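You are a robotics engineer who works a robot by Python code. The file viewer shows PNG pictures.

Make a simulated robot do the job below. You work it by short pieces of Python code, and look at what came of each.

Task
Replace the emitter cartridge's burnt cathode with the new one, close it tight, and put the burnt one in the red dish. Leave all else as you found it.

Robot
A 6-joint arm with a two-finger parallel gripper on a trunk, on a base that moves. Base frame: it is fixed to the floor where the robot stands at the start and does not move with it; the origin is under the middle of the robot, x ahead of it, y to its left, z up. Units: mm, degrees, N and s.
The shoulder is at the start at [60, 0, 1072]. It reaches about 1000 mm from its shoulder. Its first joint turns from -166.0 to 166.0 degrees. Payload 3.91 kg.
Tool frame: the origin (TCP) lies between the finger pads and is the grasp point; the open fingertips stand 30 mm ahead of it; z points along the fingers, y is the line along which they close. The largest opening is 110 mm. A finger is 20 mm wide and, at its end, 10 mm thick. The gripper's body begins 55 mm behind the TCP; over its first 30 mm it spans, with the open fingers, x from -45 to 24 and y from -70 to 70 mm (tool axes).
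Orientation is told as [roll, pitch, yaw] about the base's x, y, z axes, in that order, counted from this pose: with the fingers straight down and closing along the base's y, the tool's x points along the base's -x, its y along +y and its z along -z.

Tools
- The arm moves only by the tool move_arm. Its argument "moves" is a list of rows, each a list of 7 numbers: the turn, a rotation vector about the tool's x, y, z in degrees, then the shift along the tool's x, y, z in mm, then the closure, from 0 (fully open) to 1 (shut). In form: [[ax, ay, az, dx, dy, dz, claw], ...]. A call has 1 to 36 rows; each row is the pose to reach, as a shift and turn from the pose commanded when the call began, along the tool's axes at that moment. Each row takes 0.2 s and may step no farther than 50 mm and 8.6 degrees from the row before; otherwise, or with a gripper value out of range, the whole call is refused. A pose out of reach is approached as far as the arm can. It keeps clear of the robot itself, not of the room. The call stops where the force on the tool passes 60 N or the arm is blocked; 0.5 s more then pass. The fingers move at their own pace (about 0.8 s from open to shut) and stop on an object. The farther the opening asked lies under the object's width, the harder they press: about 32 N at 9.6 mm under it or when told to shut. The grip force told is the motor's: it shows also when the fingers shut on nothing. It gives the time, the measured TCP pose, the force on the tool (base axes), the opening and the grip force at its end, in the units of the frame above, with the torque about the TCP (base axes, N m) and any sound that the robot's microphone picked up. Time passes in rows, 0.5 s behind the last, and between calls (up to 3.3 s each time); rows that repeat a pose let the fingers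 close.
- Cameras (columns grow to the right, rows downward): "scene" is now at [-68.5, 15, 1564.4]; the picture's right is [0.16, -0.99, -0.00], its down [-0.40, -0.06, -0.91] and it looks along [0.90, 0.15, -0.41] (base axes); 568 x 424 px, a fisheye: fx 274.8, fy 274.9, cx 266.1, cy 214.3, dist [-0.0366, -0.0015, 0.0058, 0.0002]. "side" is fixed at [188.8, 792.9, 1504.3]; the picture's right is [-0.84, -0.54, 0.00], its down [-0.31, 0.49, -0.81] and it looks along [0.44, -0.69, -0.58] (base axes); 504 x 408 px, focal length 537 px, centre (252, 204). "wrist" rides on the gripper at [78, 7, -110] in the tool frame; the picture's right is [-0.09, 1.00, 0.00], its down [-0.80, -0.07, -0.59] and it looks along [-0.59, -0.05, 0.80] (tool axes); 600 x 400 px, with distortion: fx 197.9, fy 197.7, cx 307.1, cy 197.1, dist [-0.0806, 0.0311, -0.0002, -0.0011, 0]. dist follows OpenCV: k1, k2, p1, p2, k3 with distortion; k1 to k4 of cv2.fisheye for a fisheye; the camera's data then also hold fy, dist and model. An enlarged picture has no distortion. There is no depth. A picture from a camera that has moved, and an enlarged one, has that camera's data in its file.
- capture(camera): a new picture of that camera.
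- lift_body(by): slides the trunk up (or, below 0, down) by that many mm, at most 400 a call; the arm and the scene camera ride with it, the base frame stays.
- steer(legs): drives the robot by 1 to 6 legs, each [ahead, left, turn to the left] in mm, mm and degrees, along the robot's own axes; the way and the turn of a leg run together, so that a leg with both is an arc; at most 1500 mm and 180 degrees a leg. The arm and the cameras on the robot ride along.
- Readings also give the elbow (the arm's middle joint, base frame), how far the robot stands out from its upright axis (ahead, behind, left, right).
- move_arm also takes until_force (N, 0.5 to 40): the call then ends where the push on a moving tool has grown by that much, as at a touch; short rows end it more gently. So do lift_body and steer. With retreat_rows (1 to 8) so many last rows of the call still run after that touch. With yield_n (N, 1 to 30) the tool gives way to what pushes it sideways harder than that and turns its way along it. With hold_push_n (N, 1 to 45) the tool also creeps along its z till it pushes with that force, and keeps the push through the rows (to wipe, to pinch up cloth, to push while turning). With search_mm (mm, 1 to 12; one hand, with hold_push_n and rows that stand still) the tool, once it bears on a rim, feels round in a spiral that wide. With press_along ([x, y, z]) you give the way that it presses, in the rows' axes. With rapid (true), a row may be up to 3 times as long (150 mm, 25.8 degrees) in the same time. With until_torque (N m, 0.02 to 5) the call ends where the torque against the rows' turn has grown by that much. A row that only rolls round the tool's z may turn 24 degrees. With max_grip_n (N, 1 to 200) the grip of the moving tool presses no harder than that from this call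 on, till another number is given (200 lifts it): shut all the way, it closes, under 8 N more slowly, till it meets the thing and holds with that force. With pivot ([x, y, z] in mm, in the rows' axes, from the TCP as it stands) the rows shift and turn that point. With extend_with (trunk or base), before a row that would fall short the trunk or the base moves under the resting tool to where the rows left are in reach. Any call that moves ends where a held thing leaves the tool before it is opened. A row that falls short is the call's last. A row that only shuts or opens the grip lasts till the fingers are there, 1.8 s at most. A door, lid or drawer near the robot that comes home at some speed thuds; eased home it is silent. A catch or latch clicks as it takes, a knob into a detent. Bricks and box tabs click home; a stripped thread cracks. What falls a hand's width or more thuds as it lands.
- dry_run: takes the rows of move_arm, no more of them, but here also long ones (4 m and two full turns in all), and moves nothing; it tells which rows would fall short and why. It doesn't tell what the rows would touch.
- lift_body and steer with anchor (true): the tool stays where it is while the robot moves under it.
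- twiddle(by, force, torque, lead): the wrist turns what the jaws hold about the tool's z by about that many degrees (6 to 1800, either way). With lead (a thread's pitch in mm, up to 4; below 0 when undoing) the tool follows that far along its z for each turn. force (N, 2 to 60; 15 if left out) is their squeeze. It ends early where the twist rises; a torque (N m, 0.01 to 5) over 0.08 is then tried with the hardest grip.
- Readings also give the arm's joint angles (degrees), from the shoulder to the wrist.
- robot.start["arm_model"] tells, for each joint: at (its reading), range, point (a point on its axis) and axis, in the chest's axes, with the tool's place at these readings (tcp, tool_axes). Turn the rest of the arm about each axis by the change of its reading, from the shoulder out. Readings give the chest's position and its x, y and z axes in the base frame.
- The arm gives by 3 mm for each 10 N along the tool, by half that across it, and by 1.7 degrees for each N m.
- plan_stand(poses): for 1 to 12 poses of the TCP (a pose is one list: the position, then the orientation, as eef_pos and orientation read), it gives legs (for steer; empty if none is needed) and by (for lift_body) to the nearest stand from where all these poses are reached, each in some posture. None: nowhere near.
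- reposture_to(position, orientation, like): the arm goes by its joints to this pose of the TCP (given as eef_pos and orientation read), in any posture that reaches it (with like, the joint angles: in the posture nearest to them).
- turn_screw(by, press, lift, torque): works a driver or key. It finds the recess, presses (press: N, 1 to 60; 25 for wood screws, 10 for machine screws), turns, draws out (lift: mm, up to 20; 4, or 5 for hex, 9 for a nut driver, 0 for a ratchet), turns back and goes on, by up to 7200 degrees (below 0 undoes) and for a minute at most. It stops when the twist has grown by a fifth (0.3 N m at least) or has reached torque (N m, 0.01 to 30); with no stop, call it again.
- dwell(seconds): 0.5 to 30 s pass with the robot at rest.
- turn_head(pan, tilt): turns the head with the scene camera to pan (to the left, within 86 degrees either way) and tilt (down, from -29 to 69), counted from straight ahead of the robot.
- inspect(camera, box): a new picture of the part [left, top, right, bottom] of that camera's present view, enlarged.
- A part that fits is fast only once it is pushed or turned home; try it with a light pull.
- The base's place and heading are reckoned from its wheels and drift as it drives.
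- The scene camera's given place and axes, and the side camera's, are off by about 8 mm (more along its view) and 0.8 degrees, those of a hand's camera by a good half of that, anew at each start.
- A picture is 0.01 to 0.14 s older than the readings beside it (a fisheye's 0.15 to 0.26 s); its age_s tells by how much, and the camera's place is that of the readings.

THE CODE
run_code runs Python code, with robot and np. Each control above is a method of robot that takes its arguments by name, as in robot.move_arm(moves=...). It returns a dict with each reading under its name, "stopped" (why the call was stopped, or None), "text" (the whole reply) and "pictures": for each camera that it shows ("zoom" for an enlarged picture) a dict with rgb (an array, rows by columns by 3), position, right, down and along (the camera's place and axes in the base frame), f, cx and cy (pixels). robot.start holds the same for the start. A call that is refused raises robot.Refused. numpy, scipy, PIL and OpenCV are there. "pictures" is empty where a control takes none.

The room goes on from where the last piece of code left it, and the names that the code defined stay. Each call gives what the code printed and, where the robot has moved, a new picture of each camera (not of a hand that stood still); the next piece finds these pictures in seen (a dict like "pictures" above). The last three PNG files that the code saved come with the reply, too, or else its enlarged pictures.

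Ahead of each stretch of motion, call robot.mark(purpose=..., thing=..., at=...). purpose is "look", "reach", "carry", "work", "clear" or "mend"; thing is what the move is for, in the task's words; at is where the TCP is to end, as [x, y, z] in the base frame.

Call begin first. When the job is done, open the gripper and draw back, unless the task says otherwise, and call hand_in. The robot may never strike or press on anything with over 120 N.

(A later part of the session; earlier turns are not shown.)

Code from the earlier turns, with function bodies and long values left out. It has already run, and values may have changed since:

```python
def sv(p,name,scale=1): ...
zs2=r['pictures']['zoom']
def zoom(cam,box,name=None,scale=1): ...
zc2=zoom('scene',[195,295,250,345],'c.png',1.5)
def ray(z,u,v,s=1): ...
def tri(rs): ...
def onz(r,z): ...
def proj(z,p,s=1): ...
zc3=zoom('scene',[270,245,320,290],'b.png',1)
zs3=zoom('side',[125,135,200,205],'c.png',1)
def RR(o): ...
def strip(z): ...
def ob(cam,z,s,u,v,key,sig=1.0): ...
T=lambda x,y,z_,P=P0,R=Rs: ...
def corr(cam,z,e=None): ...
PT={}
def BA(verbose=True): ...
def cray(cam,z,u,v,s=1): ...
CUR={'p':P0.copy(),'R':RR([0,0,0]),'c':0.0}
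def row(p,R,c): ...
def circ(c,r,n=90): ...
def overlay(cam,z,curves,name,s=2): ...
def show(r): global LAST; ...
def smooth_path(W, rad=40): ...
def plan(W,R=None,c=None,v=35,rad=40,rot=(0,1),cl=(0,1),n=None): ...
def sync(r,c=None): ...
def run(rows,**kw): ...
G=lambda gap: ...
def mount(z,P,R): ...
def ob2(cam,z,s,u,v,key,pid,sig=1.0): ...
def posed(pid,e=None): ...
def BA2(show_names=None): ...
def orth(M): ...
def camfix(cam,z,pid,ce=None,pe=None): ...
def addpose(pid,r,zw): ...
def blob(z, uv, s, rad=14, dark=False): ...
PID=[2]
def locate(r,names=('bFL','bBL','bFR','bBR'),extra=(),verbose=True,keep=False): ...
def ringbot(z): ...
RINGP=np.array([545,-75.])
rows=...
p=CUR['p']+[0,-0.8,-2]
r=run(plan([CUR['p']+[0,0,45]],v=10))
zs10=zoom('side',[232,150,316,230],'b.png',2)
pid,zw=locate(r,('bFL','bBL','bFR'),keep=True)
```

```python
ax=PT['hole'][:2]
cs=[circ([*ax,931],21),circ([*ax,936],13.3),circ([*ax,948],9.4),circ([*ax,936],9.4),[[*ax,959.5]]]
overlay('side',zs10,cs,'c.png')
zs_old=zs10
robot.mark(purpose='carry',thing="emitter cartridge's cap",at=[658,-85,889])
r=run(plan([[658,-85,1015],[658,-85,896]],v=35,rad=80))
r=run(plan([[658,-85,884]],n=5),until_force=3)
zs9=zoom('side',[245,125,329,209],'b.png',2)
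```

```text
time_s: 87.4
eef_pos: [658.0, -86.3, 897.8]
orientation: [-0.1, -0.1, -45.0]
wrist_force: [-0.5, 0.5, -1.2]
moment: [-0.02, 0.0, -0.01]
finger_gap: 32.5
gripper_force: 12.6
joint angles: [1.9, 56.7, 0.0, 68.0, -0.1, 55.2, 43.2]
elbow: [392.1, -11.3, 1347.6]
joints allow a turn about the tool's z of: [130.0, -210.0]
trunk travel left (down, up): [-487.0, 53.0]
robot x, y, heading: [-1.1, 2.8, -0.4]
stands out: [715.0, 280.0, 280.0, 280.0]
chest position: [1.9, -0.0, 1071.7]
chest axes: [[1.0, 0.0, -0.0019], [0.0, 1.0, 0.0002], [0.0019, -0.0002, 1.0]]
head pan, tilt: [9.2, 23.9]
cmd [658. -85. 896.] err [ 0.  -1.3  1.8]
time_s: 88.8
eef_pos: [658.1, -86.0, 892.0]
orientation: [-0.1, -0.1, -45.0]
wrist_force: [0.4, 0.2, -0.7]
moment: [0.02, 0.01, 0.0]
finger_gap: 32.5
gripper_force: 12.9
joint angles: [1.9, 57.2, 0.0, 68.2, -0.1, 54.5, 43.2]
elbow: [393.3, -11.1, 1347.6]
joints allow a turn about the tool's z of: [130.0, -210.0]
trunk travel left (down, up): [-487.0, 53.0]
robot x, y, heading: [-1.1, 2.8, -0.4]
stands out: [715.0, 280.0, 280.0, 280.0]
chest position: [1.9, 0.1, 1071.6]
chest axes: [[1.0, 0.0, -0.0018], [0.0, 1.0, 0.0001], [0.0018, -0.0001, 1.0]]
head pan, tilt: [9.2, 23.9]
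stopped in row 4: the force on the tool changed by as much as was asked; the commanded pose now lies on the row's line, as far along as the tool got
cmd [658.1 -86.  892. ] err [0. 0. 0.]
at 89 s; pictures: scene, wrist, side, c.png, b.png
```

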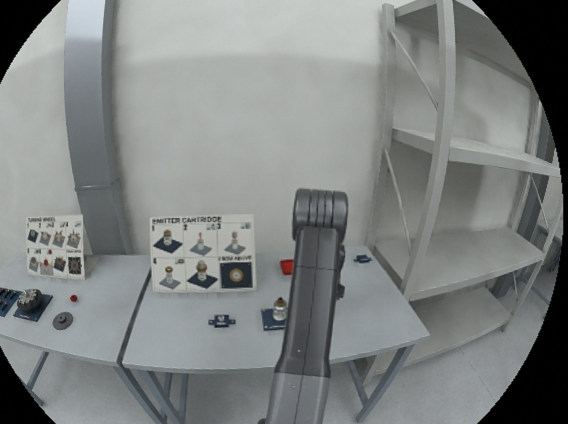

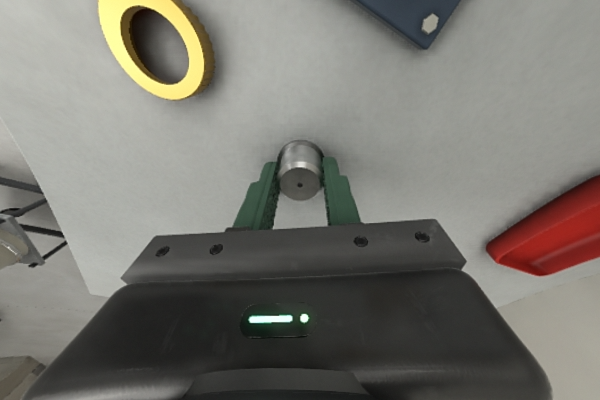

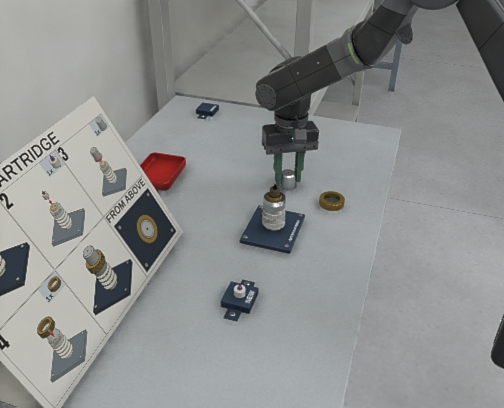

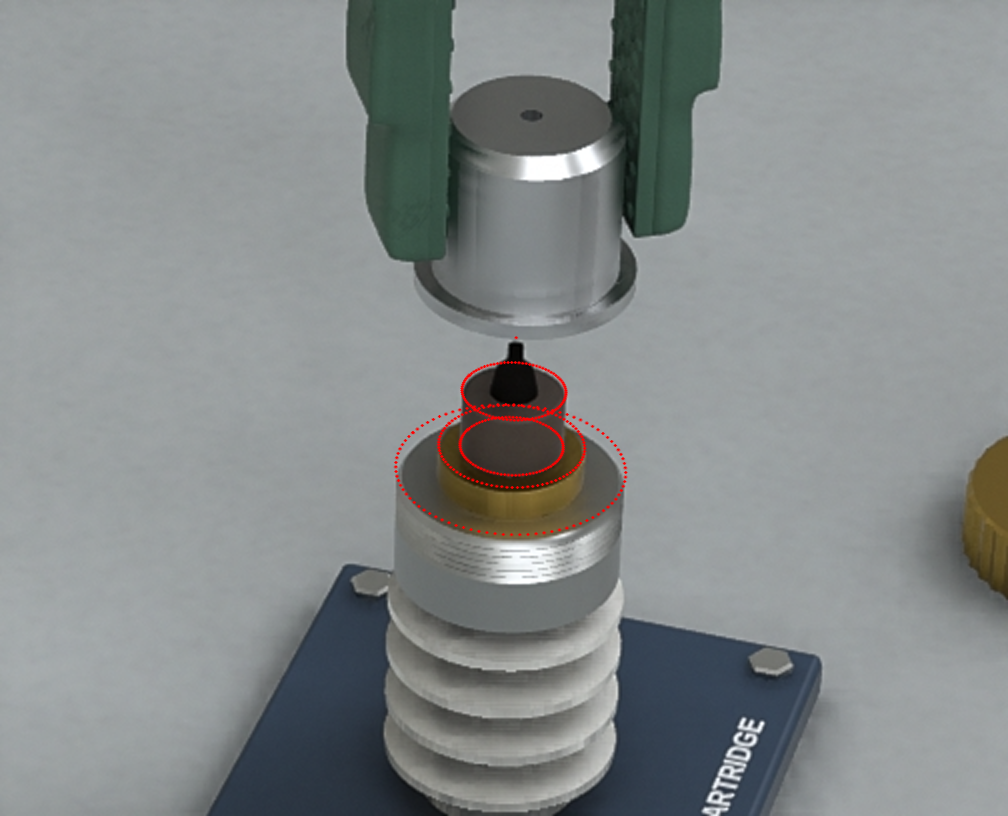

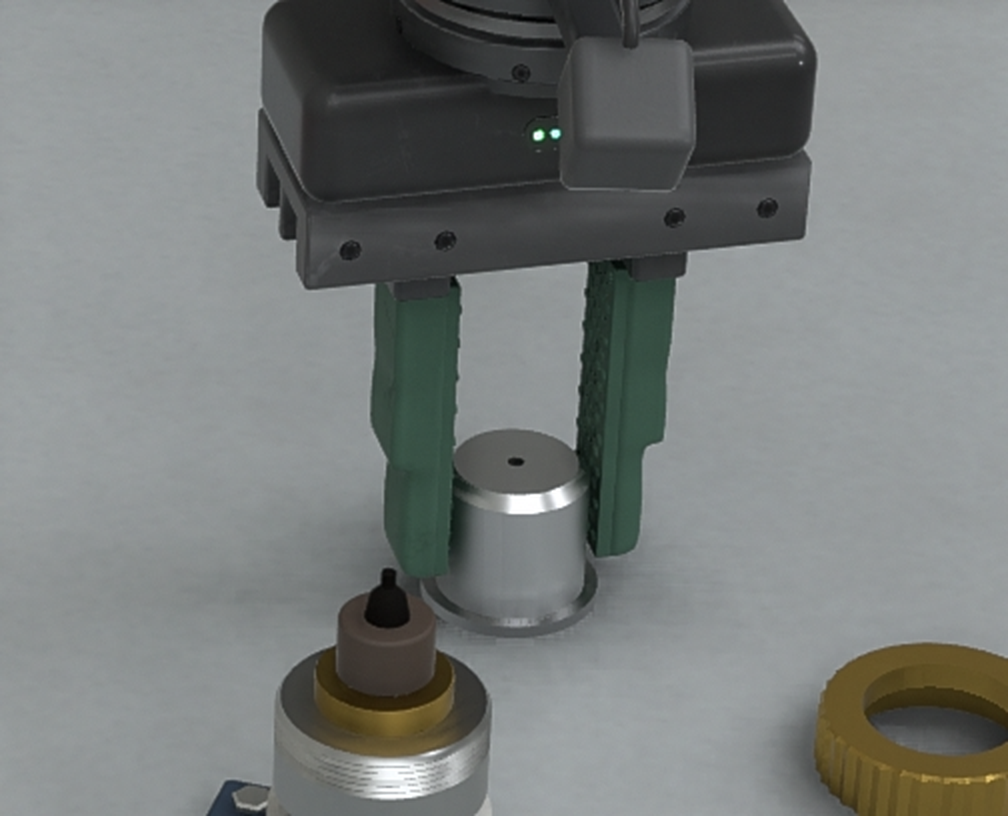

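```python
CAP_SET=(np.array(r['eef_pos']),r['orientation']); zw_capset=zoom('wrist',[200,45,410,225])
zc_old=zoom('scene',[255,282,305,332])
CUR['p']=np.array([658,-85.3,891.]); CUR['R']=RR([0,0,-45])
robot.mark(purpose='clear',thing="emitter cartridge's cap",at=[658,-85.3,892])
r=run([(CUR['p'],CUR['R'],G(46))])
robot.mark(purpose='reach',thing="burnt cathode",at=[601.1,69.6,970])
rows=plan([[658,-85.3,1022],[601.3,69.1,1022],[601.3,69.1,970]],None,G(34),v=35,rad=[100,32],cl=(.3,.7)); print(len(rows))
r=run(rows)
pid,zw=locate(r,('bFL','bBL','bFR'),keep=True); sv(zw,'a.png',2)
zs11=zoom('side',[232,150,316,230],'b.png',2)
```

```text
time_s: 89.5
eef_pos: [659.1, -84.4, 891.6]
orientation: [-0.1, 0.0, -45.0]
wrist_force: [-0.2, 0.1, -0.2]
mean force: [-0.01, 0.22, -0.43]
moment: [0.02, -0.03, 0.01]
finger_gap: 46.0
gripper_force: 0.0
joint angles: [1.8, 57.2, 0.0, 68.2, -0.1, 54.5, 43.2]
elbow: [393.3, -11.1, 1347.6]
joints allow a turn about the tool's z of: [130.0, -210.0]
trunk travel left (down, up): [-487.0, 53.0]
robot x, y, heading: [-1.1, 2.8, -0.4]
stands out: [715.0, 280.0, 280.0, 280.0]
chest position: [1.8, -0.0, 1071.7]
chest axes: [[1.0, 0.0, -0.0018], [0.0, 1.0, 0.0002], [0.0018, -0.0002, 1.0]]
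head pan, tilt: [9.2, 23.9]
cmd [658.  -85.3 891. ] err [1.1 0.9 0.6]
13
time_s: 92.5
eef_pos: [600.7, 69.1, 969.6]
orientation: [-0.1, -0.2, -45.1]
wrist_force: [0.8, 0.0, -0.6]
moment: [0.04, 0.0, -0.03]
finger_gap: 33.9
gripper_force: 0.0
joint angles: [-14.2, 44.5, 0.0, 78.6, -0.2, 56.9, 59.4]
elbow: [316.4, 67.4, 1414.1]
joints allow a turn about the tool's z of: [110.0, -230.0]
trunk travel left (down, up): [-487.0, 53.0]
robot x, y, heading: [-1.1, 2.8, -0.4]
stands out: [658.0, 280.0, 280.0, 280.0]
chest position: [1.4, -0.4, 1072.7]
chest axes: [[1.0, 0.0, -0.0014], [0.0, 1.0, -0.0004], [0.0014, 0.0004, 1.0]]
head pan, tilt: [9.2, 23.9]
cmd [601.3  69.1 970. ] err [-0.6  0.  -0.4]
pose 10 [600.7  69.1 969.6] [601.08  69.27 968.64] cmd [601.3  69.1 970. ]
['bFL', 'bBL', 'bFR'] [-0.04 -0.17 -0.02  0.03  0.06  0.11]
pe [-1.38  0.88  0.3   0.02  0.04  0.02] tip [599.45  69.97 939.42] tip-axis [-1.64  0.33] ori [ -0.2   -0.04 -45.08]
at 93 s; pictures: scene, wrist, side, a.png, b.png
```

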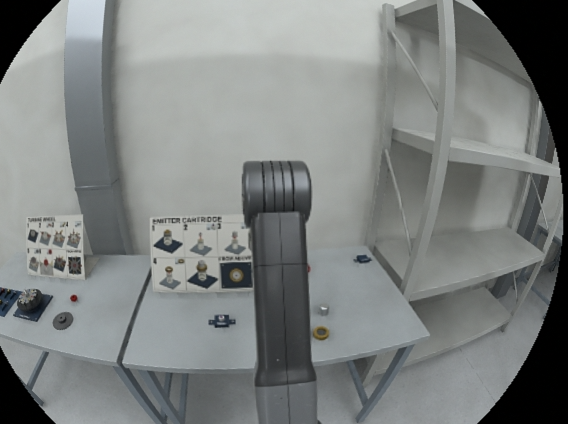

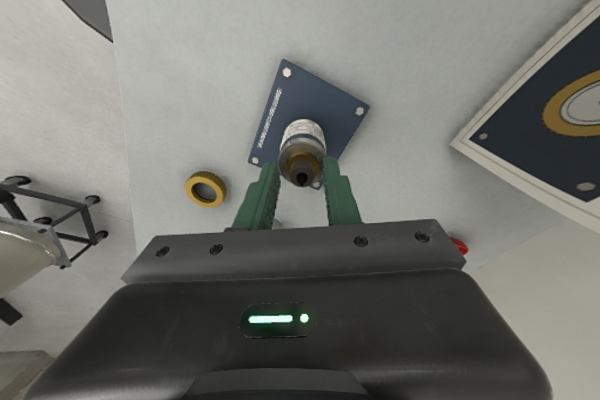

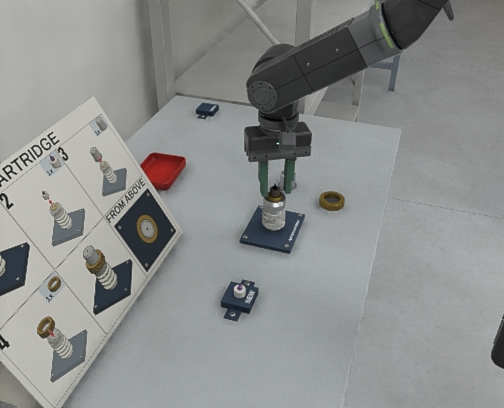

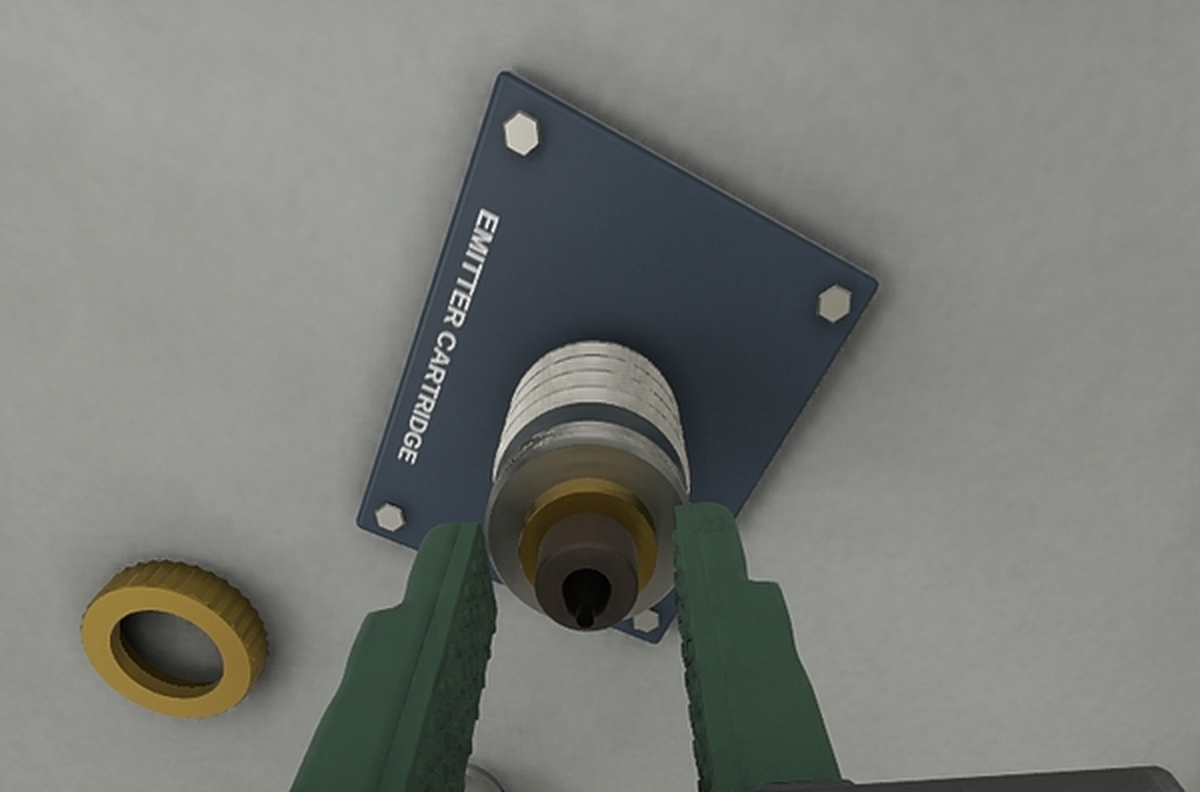

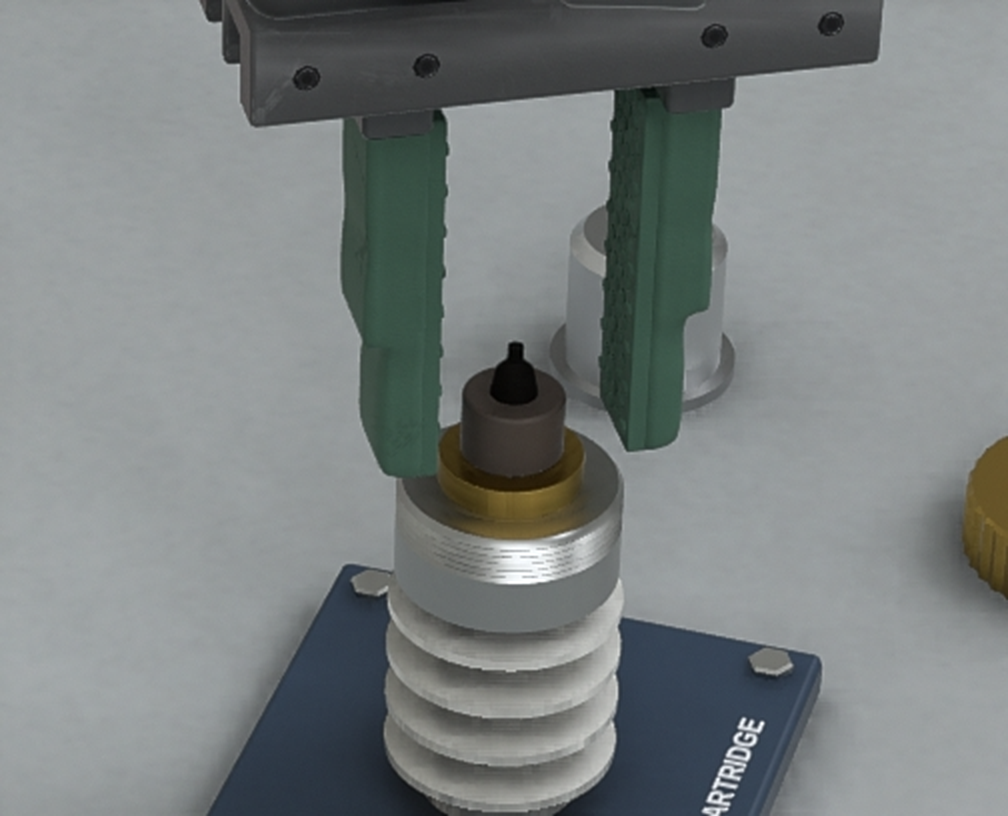

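```python
q=proj(camfix('wrist',strip(zw),pid),PT['bBR'],3); print(q/1.5); ob2('wrist',zw,2,646.5,621,'bBR',pid,.7)
zw_old=zoom('wrist',[262,130,342,200]); pid_old=pid
p=CUR['p']+[1.5,-0.1,-1]
r=run([(p,CUR['R'],G(26)),(p,CUR['R'],1.0)],max_grip_n=28)
pid,zw=locate(r,('bFL','bBL','bFR'),keep=True); zw_oldheld=zoom('wrist',[262,130,342,200])
robot.mark(purpose='work',thing="burnt cathode",at=[601.1,69.6,1003])
p=CUR['p'].copy()
r=run([(p+[0,0,d],CUR['R'],1.0) for d in (1,3,5.5,8,11,15,20,25,30,34)],until_force=25)
pid,zw=locate(r,('bFL','bBL','bFR'),keep=True)
zw_s1=zoom('wrist',[262,115,342,195],'a.png',2); pid_s1=pid
zs12=zoom('side',[232,150,316,230],'b.png',2)
```

```text
[646.39 620.81]
time_s: 94.0
eef_pos: [601.9, 69.2, 969.1]
orientation: [-0.1, -0.2, -45.1]
wrist_force: [-0.2, -1.3, 2.1]
moment: [-0.01, 0.01, 0.01]
finger_gap: 17.4
gripper_force: 25.3
joint angles: [-14.2, 44.7, 0.0, 78.3, -0.2, 56.9, 59.4]
elbow: [317.5, 62.7, 1413.0]
joints allow a turn about the tool's z of: [110.0, -230.0]
trunk travel left (down, up): [-487.0, 53.0]
robot x, y, heading: [-1.1, 2.8, -0.4]
stands out: [659.0, 280.0, 280.0, 280.0]
chest position: [1.3, -0.4, 1072.7]
chest axes: [[1.0, 0.0, -0.0013], [0.0, 1.0, -0.0004], [0.0013, 0.0004, 1.0]]
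head pan, tilt: [9.2, 23.9]
cmd [602.8  69.  969. ] err [-0.9  0.2  0.1]
pose 11 [601.9  69.2 969.1] [601.91  69.74 967.52] cmd [602.8  69.  969. ]
['bFL', 'bBL', 'bFR'] [-0.07 -0.13  0.02  0.09  0.06  0.06]
pe [-0.3   0.26  0.48  0.01  0.01  0.  ] tip [601.6   69.63 938.79] tip-axis [ 0.5  -0.02] ori [ -0.15  -0.13 -45.11]
time_s: 96.5
eef_pos: [603.2, 67.0, 1004.8]
orientation: [-0.2, -0.2, -45.1]
wrist_force: [-0.3, -0.7, -0.6]
moment: [0.0, -0.04, -0.02]
finger_gap: 17.4
gripper_force: 24.8
joint angles: [-14.1, 41.8, 0.0, 76.8, -0.2, 61.4, 59.3]
elbow: [301.6, 60.3, 1427.0]
joints allow a turn about the tool's z of: [110.0, -230.0]
trunk travel left (down, up): [-487.0, 53.0]
robot x, y, heading: [-1.1, 2.8, -0.4]
stands out: [659.0, 280.0, 280.0, 280.0]
chest position: [1.4, -0.4, 1072.7]
chest axes: [[1.0, 0.0, -0.0014], [0.0, 1.0, -0.0004], [0.0014, 0.0004, 1.0]]
head pan, tilt: [9.2, 23.9]
cmd [ 602.8   69.  1003. ] err [ 0.4 -2.   1.8]
pose 12 [ 603.2   67.  1004.8] [ 601.69   69.39 1003.44] cmd [ 602.8   69.  1003. ]
['bFL', 'bBL', 'bFR'] [ 0.01 -0.13 -0.1   0.01  0.11  0.05]
pe [-0.63  1.05 -0.33  0.04  0.03  0.02] tip [601.73  69.14 973.79] tip-axis [ 0.63 -0.51] ori [ -0.25  -0.02 -45.08]
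at 97 s; pictures: scene, wrist, side, a.png, b.png
```

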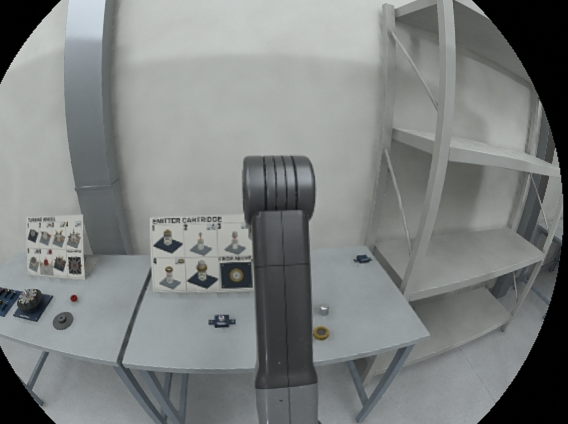

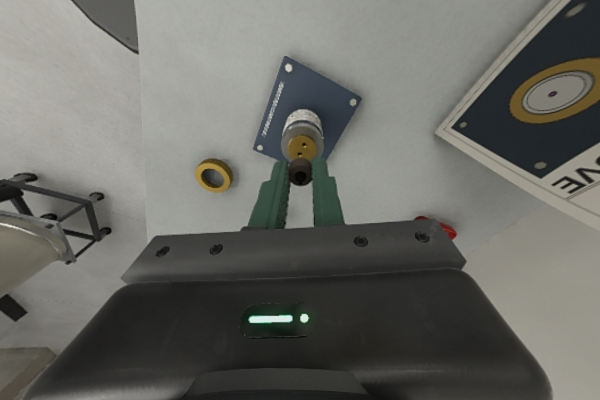

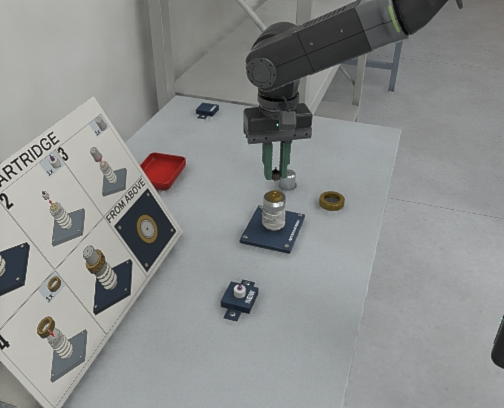

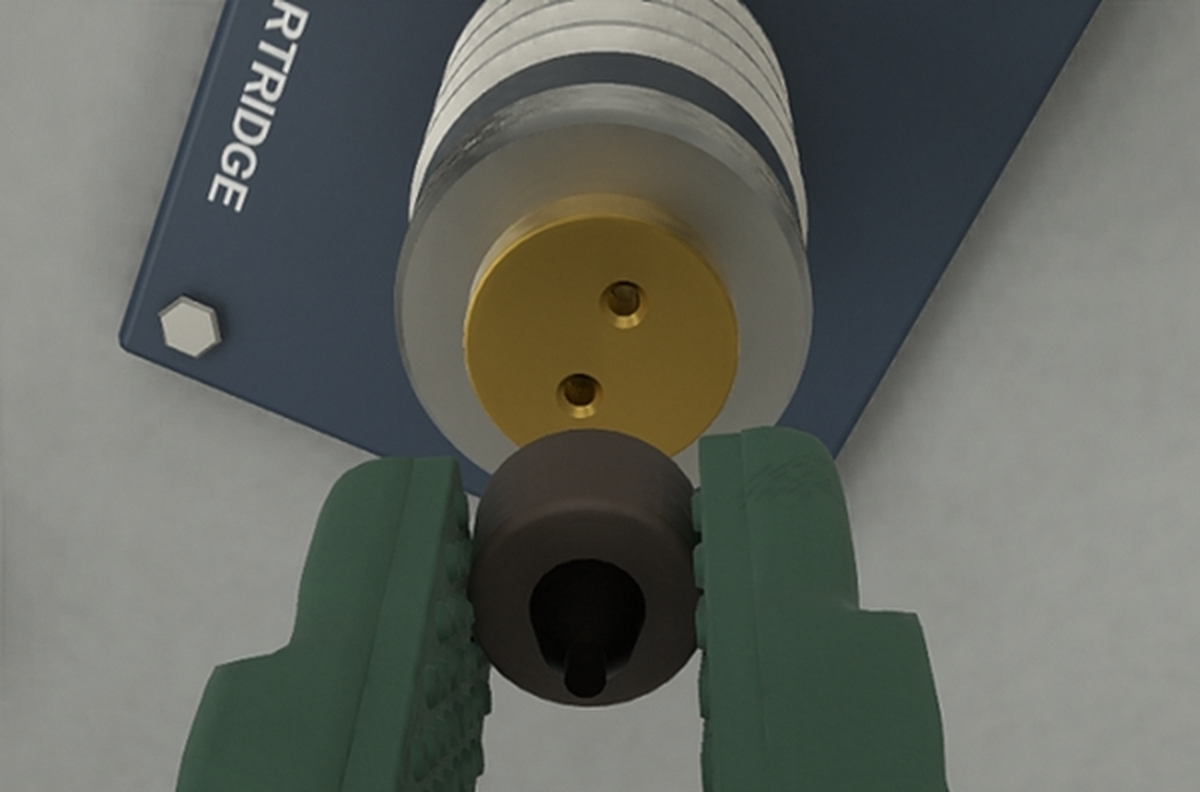

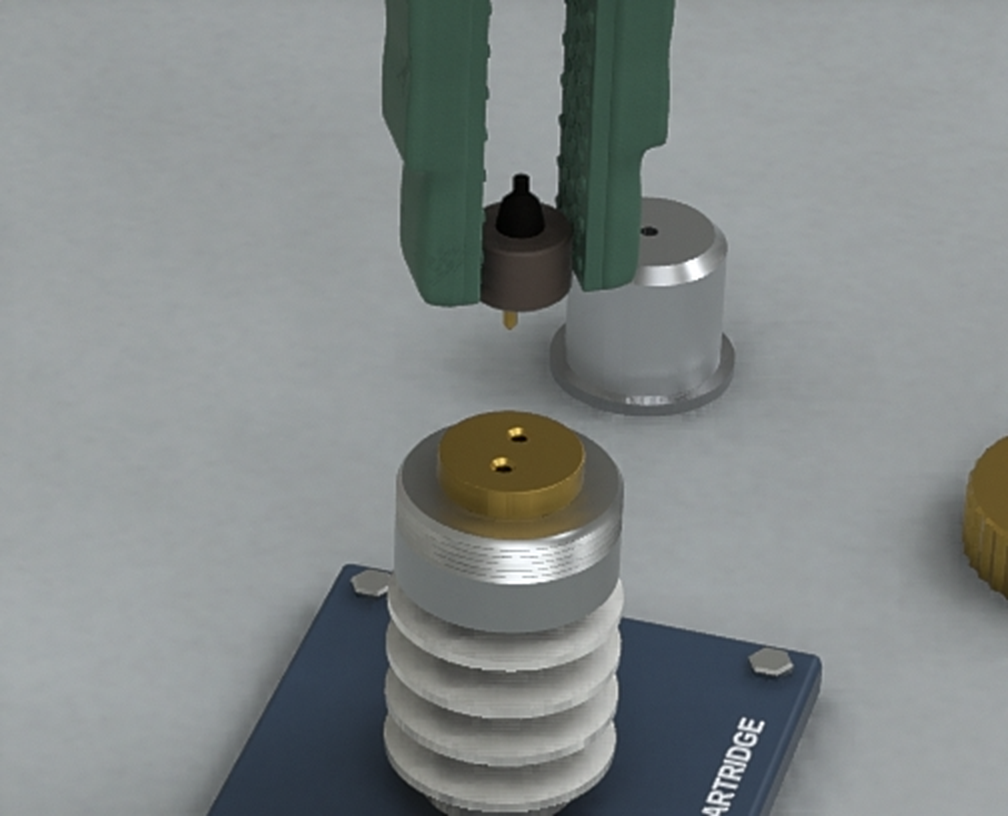

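```python
ob2('wrist',zw_s1,2,624,304,'h1',pid_s1,.6);ob2('wrist',zw_s1,2,579.5,395,'h2',pid_s1,.6)
ob2('side',zs12,2,503,465,'h1',pid_s1,.5);ob2('side',zs12,2,518.5,435,'h2',pid_s1,.5)
BA2(['hole','tip','h1','h2','bFL','bFR','bBL','bBR','cFL','cFR','cBL','cBR','nL','nR'])
ang=lambda a,b: np.degrees(np.arctan2(*(PT[a]-PT[b])[1::-1]))
print('holes',ang('h1','h2'),np.linalg.norm(PT['h1']-PT['h2']),'plate',ang('bFL','bFR'),ang('bBL','bBR'),'new',ang('nL','nR'),ang('cFL','cFR'),ang('cBL','cBR'))
D=[tri([cray('scene',zc3,*a),cray('side',zs3,*b)]) for a,b in [((398,292),(385,130)),((190,311),(285,283)),((356,208),(187,103))]]
print(D, (D[1][0]+D[2][0])/2)
for pit in (-12,-16,-20,-24):
    R=RR([0,pit,0]); 
    print(pit,robot.dry_run(moves=[row(np.array([890,42,940])-30*R[:,2],R,1),row(np.array([908,42,860])-30*R[:,2],R,1)])['text'])
```

```text
scene [ 1.8   9.52  6.44 -0.48  0.22 -0.23] [2.91 2.05 1.64 0.13 0.17 0.12]
side [-2.37  1.67  8.94  0.14  0.03 -0.74] [2.25 2.53 2.33 0.15 0.13 0.09]
wrist [ 4.36  0.77  4.61 -0.19  0.02 -0.24] [0.31 0.34 0.4  0.12 0.1  0.1 ]
pose 0 [ 0.71  0.67 -0.72  0.04 -0.14 -0.  ] TCP [ 408.71 -282.9  1154.01] tip [ 408.73 -282.91 1124.01]
pose 1 [ 0.17  0.97 -0.74  0.05  0.02 -0.04] TCP [ 602.58   71.14 1014.62] tip [602.4   71.08 984.62]
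pose 2 [-0.01 -0.95  1.   -0.03 -0.   -0.11] TCP [598.58  68.78 956.5 ] tip [598.39  68.7  926.5 ]
pose 4 [ 0.02 -0.75  0.94 -0.01 -0.01  0.04] TCP [601.29  68.75 958.65] tip [601.46  68.79 928.65]
pose 5 [-0.03 -0.33 -0.22 -0.02  0.    0.02] TCP [601.91  69.22 965.75] tip [601.55  69.18 935.76]
pose 6 [ 0.6  -0.74 -0.43 -0.06 -0.05  0.04] TCP [ 601.68   69.91 1010.57] tip [601.37  69.83 980.57]
pose 7 [-0.15  0.22  0.21  0.01  0.01 -0.02] TCP [601.09  70.39 973.42] tip [601.02  70.38 943.42]
pose 9 [-0.05 -0.54 -0.04 -0.05  0.   -0.01] TCP [ 600.94   69.39 1014.87] tip [600.91  69.27 984.87]
pose 10 [-0.99  0.66  0.21  0.03  0.06  0.01] TCP [599.9   69.84 969.33] tip [599.83  69.76 939.33]
pose 11 [ 0.02  0.09  0.41  0.01 -0.   -0.  ] TCP [601.92  69.56 968.72] tip [601.92  69.46 938.72]
pose 12 [-0.39  0.74 -0.28  0.07  0.    0.01] TCP [ 602.05   68.94 1003.84] tip [601.99  68.86 973.84]
bBL [627.55 129.11 861.5 ] [0.35 0.36 0.53]
bBR [653.7   31.14 861.48] [0.34 0.36 0.54]
bFL [548.95 108.1  861.5 ] [0.33 0.34 0.53]
bFR [574.83  10.28 861.53] [0.31 0.35 0.53]
cBL [567.86 292.04 863.38] [0.59 0.6  0.7 ]
cBR [580.55 244.41 863.35] [0.53 0.55 0.67]
cFL [520.38 279.26 863.06] [0.58 0.59 0.68]
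cFR [533.04 231.21 863.23] [0.52 0.54 0.64]
h1 [600.14  74.54 935.05] [0.38 0.49 0.64]
h2 [602.76  64.55 935.  ] [0.39 0.53 0.67]
hole [601.32  69.66 962.89] [0.3  0.33 0.43]
nL [541.11 297.63 855.34] [0.66 0.66 0.84]
nR [559.96 226.05 855.37] [0.51 0.52 0.65]
tip [550.36 261.52 886.77] [0.54 0.56 0.64]
rms 0.5226098447029813
 big wrist [-10.  55.  30.] 0 [-1.28  1.56]
 big side [-10.  -36.6  30. ] 1 [-1.5  -2.47]
 big side [10.  36.6 30. ] 1 [ 1.58 -0.  ]
 big side [-10.  -36.6  30. ] 2 [-0.62 -1.7 ]
 big side [-10.   -33.25  30.  ] 4 [1.66 0.14]
holes 104.69733680881997 10.326547710000908 plate 104.81910429641142 104.9431289860181 new 104.74808758215539 104.76420706912424 104.92047045675996
[(array([893.56, -25.57, 871.71]), [0.3, 0.3]), (array([853.19,  82.93, 874.61]), [0.6, 0.6]), (array([974.59,  -1.09, 869.39]), [0.4, 0.4])] [913.89  40.92 872.  ]
-12 would fall short: row 2 (row 2: joint 3 at its end (1 is at the shoulder); short by 31.0 mm and 0.0 degrees; no clear posture reaches the last pose from here; it does with the base 100.0 mm ahead and 0.0 to the left; it does with the tool turned by [21.0, -21.0, 4.0] degrees about the base axes; with extend_with the robot looks for a place from which the rows are in reach)
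-16 every row is in reach
-20 every row is in reach
-24 every row is in reach
at 97 s; pictures: scene, wrist, side
```

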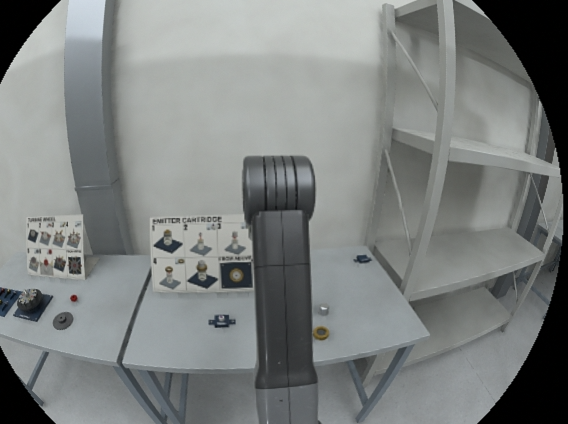

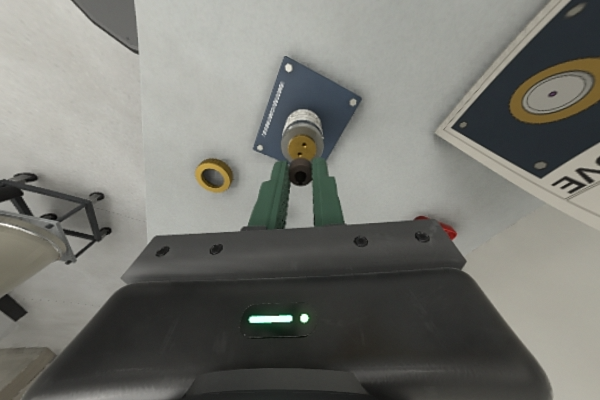

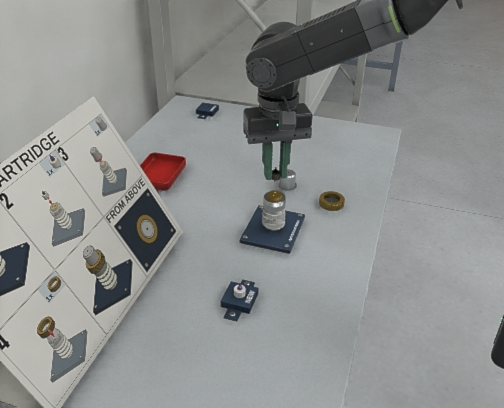

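```python
Rd=RR([0,-24,0]); tipT=lambda t,R: np.array(t,float)-30*R[:,2]
robot.mark(purpose='carry',thing="burnt cathode",at=list(map(float,tipT([910,40,863],Rd))))
rows=plan([tipT([895,40,975],Rd),tipT([910,40,874],Rd)],Rd,v=38,rad=110,rot=(0,0.75)); print(len(rows))
d=robot.dry_run(moves=[row(*q) for q in rows]); print(d['text'])
if 'every row' in d['text']:
    r=run(rows)
    z=zoom('side',[122,125,206,209],'b.png',2)
```

```text
14
every row is in reach
time_s: 99.8
eef_pos: [897.1, 40.3, 902.9]
orientation: [0.3, -24.1, -0.4]
wrist_force: [0.5, -0.2, -0.8]
moment: [0.02, -0.01, -0.02]
finger_gap: 17.4
gripper_force: 25.6
joint angles: [-7.9, 77.3, 0.0, 25.4, -3.9, 53.3, 9.9]
elbow: [464.8, 60.0, 1212.3]
joints allow a turn about the tool's z of: [160.0, -180.0]
trunk travel left (down, up): [-487.0, 53.0]
robot x, y, heading: [-1.1, 2.8, -0.4]
stands out: [919.0, 280.0, 280.0, 280.0]
chest position: [1.7, -0.0, 1071.9]
chest axes: [[1.0, 0.0, -0.0024], [0.0, 1.0, -0.0003], [0.0024, 0.0003, 1.0]]
head pan, tilt: [9.2, 23.9]
cmd [897.8   40.   901.41] err [-0.7   0.3   1.49]
at 100 s; pictures: scene, wrist, side, b.png
```

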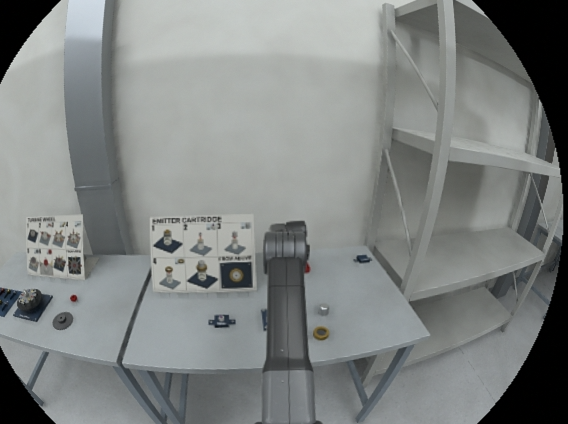

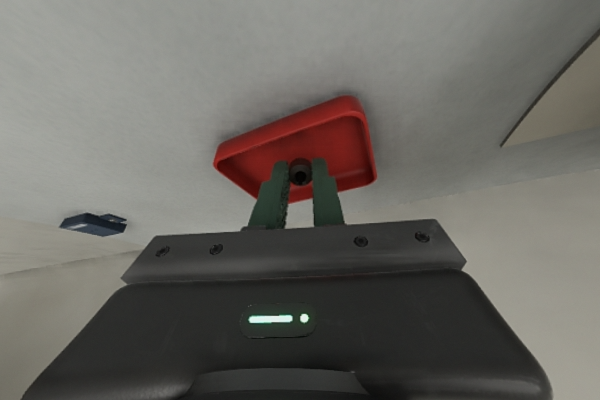

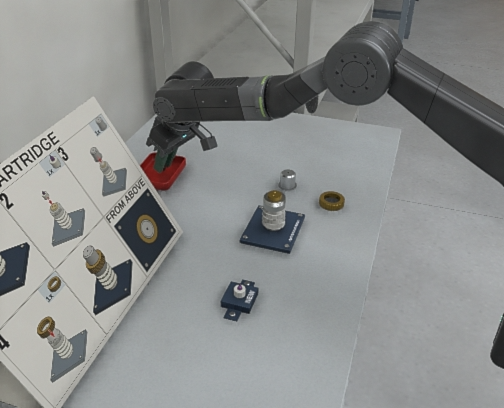

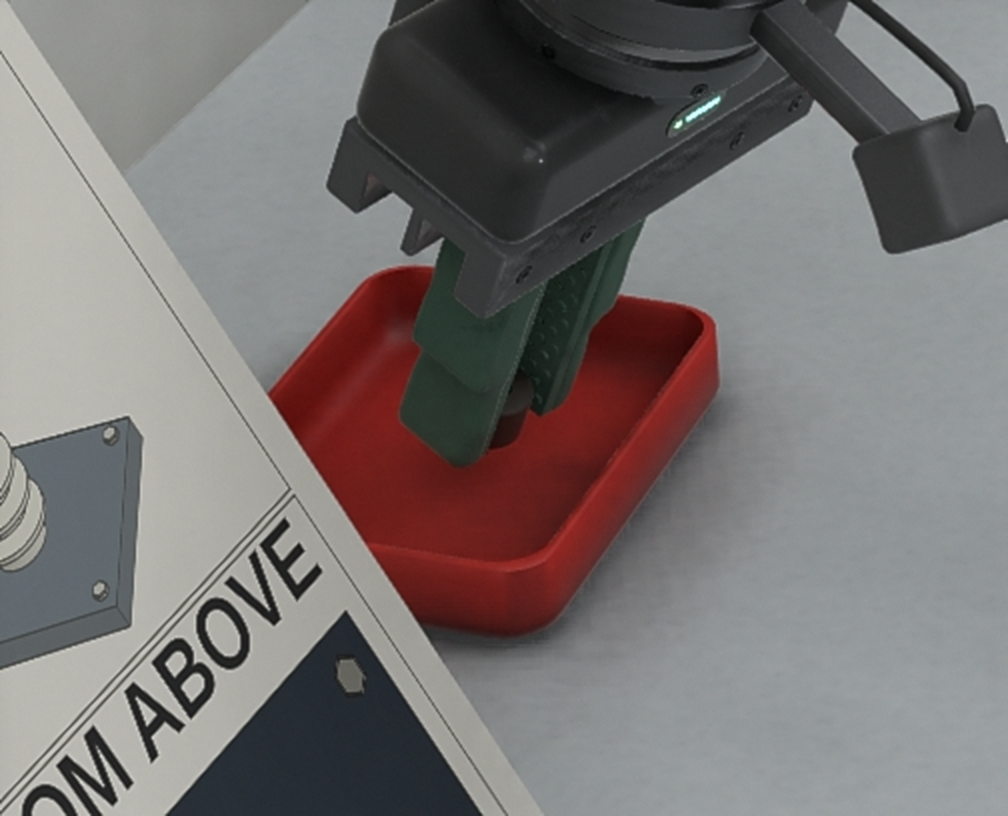

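```python
p0=CUR['p'].copy()
r=run(plan([p0+[0,0,-17]],n=6),until_force=2.5)
CUR['p']=np.array([p0[0],p0[1],r['eef_pos'][2]-1.0]); CUR['R']=Rd
robot.mark(purpose='clear',thing="burnt cathode",at=list(map(float,CUR['p'])))
r=run([(CUR['p'],CUR['R'],G(36))])
z=zoom('side',[122,125,206,209],'b.png',2); z=zoom('wrist',[230,110,380,220],'a.png',1.5)
```

```text
time_s: 101.4
eef_pos: [898.4, 39.9, 892.9]
orientation: [0.3, -24.1, -0.4]
wrist_force: [0.1, 0.1, -0.1]
moment: [0.0, -0.04, 0.02]
finger_gap: 17.4
gripper_force: 25.3
joint angles: [-8.0, 78.2, 0.0, 25.4, -4.0, 52.4, 10.1]
elbow: [470.1, 57.5, 1211.2]
joints allow a turn about the tool's z of: [160.0, -180.0]
trunk travel left (down, up): [-487.0, 53.0]
robot x, y, heading: [-1.1, 2.8, -0.4]
stands out: [919.0, 280.0, 280.0, 280.0]
chest position: [1.7, -0.0, 1071.8]
chest axes: [[1.0, 0.0, -0.0023], [0.0, 1.0, -0.0003], [0.0023, 0.0003, 1.0]]
head pan, tilt: [9.2, 23.9]
stopped in row 6: the force on the tool changed by as much as was asked; the commanded pose now lies on the row's line, as far along as the tool got
cmd [898.4  39.9 892.9] err [0. 0. 0.]
time_s: 102.1
eef_pos: [896.6, 40.4, 891.0]
orientation: [0.2, -24.1, -0.4]
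wrist_force: [-0.3, -0.4, -0.4]
mean force: [-0.3, -0.09, 0.41]
moment: [0.0, 0.03, 0.0]
finger_gap: 35.5
gripper_force: 0.0
joint angles: [-8.0, 78.0, 0.0, 25.7, -4.0, 52.3, 10.1]
elbow: [465.8, 59.5, 1213.9]
joints allow a turn about the tool's z of: [160.0, -180.0]
trunk travel left (down, up): [-487.0, 53.0]
robot x, y, heading: [-1.1, 2.8, -0.4]
stands out: [919.0, 280.0, 280.0, 280.0]
chest position: [1.7, -0.0, 1071.9]
chest axes: [[1.0, 0.0, -0.0024], [0.0, 1.0, -0.0003], [0.0024, 0.0003, 1.0]]
head pan, tilt: [9.2, 23.9]
cmd [897.8  40.  891.9] err [-1.2  0.4 -0.9]
at 102 s; pictures: scene, wrist, side, b.png, a.png
```

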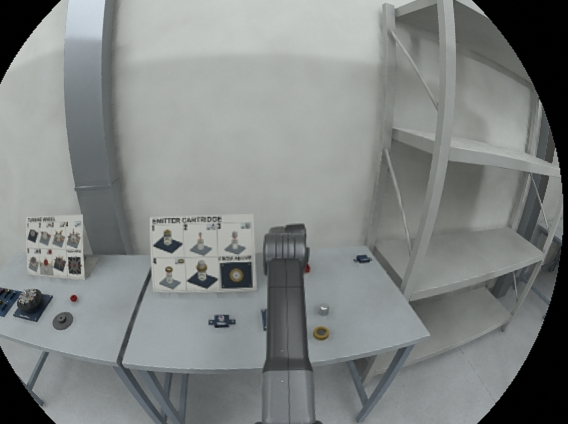

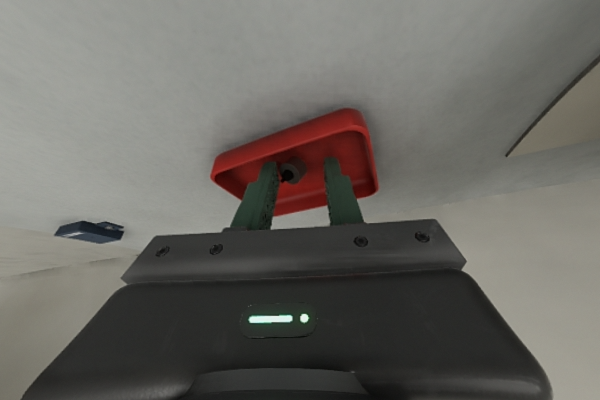

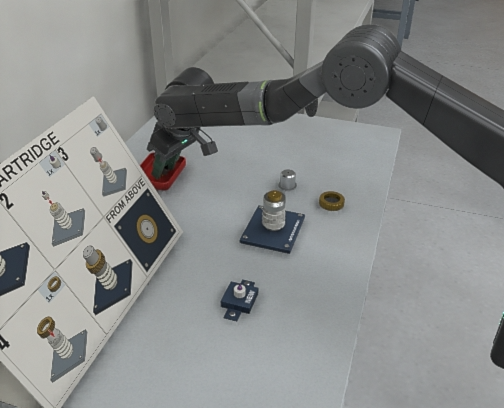

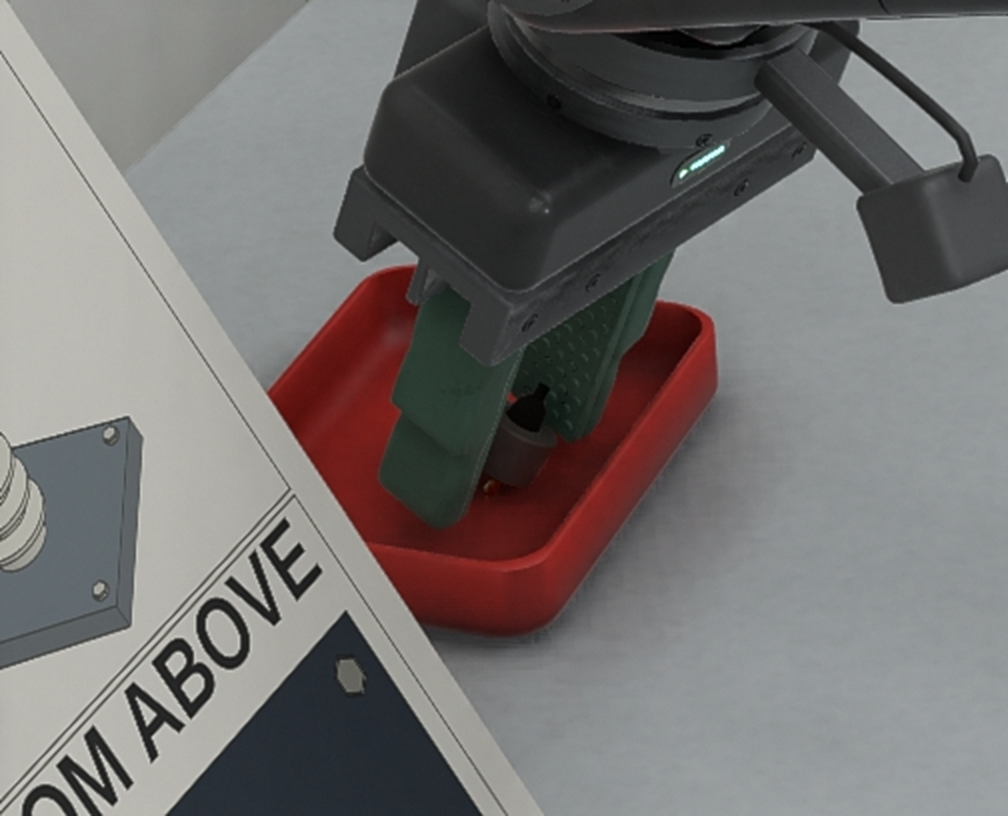

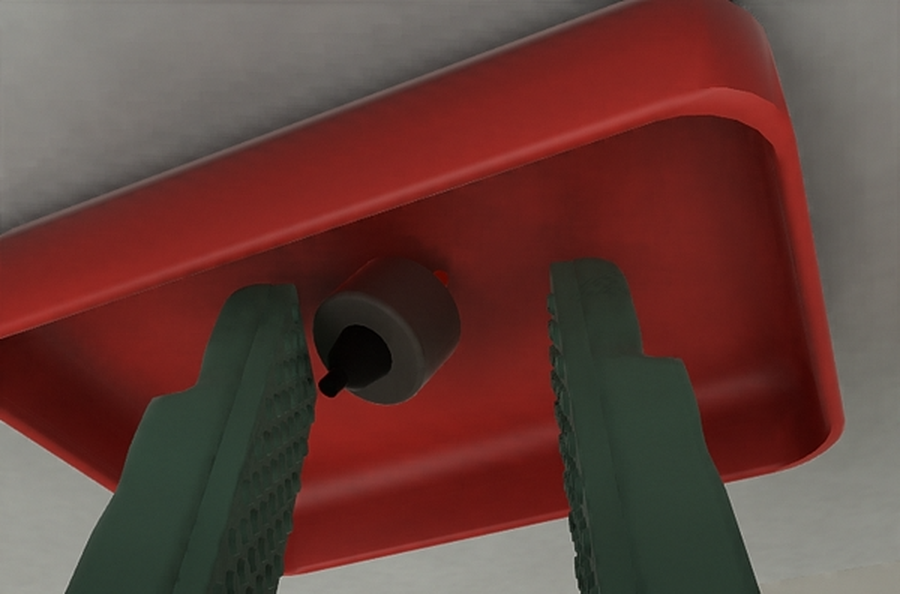

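```python
robot.mark(purpose='reach',thing="new cathode",at=[550.4,261.6,899])
rows=plan([CUR['p']+[-35,0,115],[630,50,1025],[550.6,261.3,1000],[550.6,261.3,900]],RR([0,0,-45]),G(36),v=42,rad=[70,110,70],rot=(0.12,0.8)); print(len(rows))
print(np.array([np.r_[q[0]+30*q[1][:,2]] for q in rows]).round(0).tolist())
d=robot.dry_run(moves=[row(*q) for q in rows]); print(d['text'])
if 'every row' in d['text']:
    r=run(rows)
    zw_n=zoom('wrist',[225,95,385,225],'a.png',2); PID[0]+=1; pid_n=PID[0]; addpose(pid_n,r,zw_n)
    zs_n=zoom('side',[198,245,282,329],'b.png',2)
```

```text
23
[[909.0, 40.0, 868.0], [906.0, 40.0, 877.0], [902.0, 40.0, 892.0], [896.0, 40.0, 912.0], [886.0, 40.0, 935.0], [868.0, 40.0, 958.0], [840.0, 41.0, 976.0], [805.0, 42.0, 984.0], [766.0, 43.0, 986.0], [726.0, 46.0, 989.0], [686.0, 56.0, 990.0], [650.0, 75.0, 990.0], [621.0, 103.0, 988.0], [600.0, 137.0, 985.0], [585.0, 172.0, 981.0], [572.0, 205.0, 976.0], [561.0, 234.0, 965.0], [554.0, 252.0, 943.0], [551.0, 260.0, 919.0], [551.0, 261.0, 899.0], [551.0, 261.0, 883.0], [551.0, 261.0, 873.0], [551.0, 261.0, 870.0]]
every row is in reach
time_s: 107.1
eef_pos: [551.9, 263.4, 899.1]
orientation: [0.0, -0.2, -44.9]
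wrist_force: [0.4, -0.3, 0.3]
moment: [-0.03, -0.02, 0.01]
finger_gap: 35.5
gripper_force: 0.0
joint angles: [-35.0, 52.1, 0.0, 78.2, -0.2, 49.6, 80.1]
elbow: [313.4, 176.6, 1374.2]
joints allow a turn about the tool's z of: [90.0, -250.0]
trunk travel left (down, up): [-487.0, 53.0]
robot x, y, heading: [-1.1, 2.8, -0.4]
stands out: [607.0, 280.0, 374.0, 280.0]
chest position: [2.2, 1.4, 1072.7]
chest axes: [[1.0, 0.0, -0.0013], [0.0, 1.0, -0.0012], [0.0013, 0.0012, 1.0]]
head pan, tilt: [9.2, 23.9]
cmd [550.6 261.3 900. ] err [ 1.3  2.1 -0.9]
pose 13 [551.9 263.4 899.1] [550.24 262.72 898.61] cmd [550.6 261.3 900. ]
at 107 s; pictures: scene, wrist, side, a.png, b.png
```

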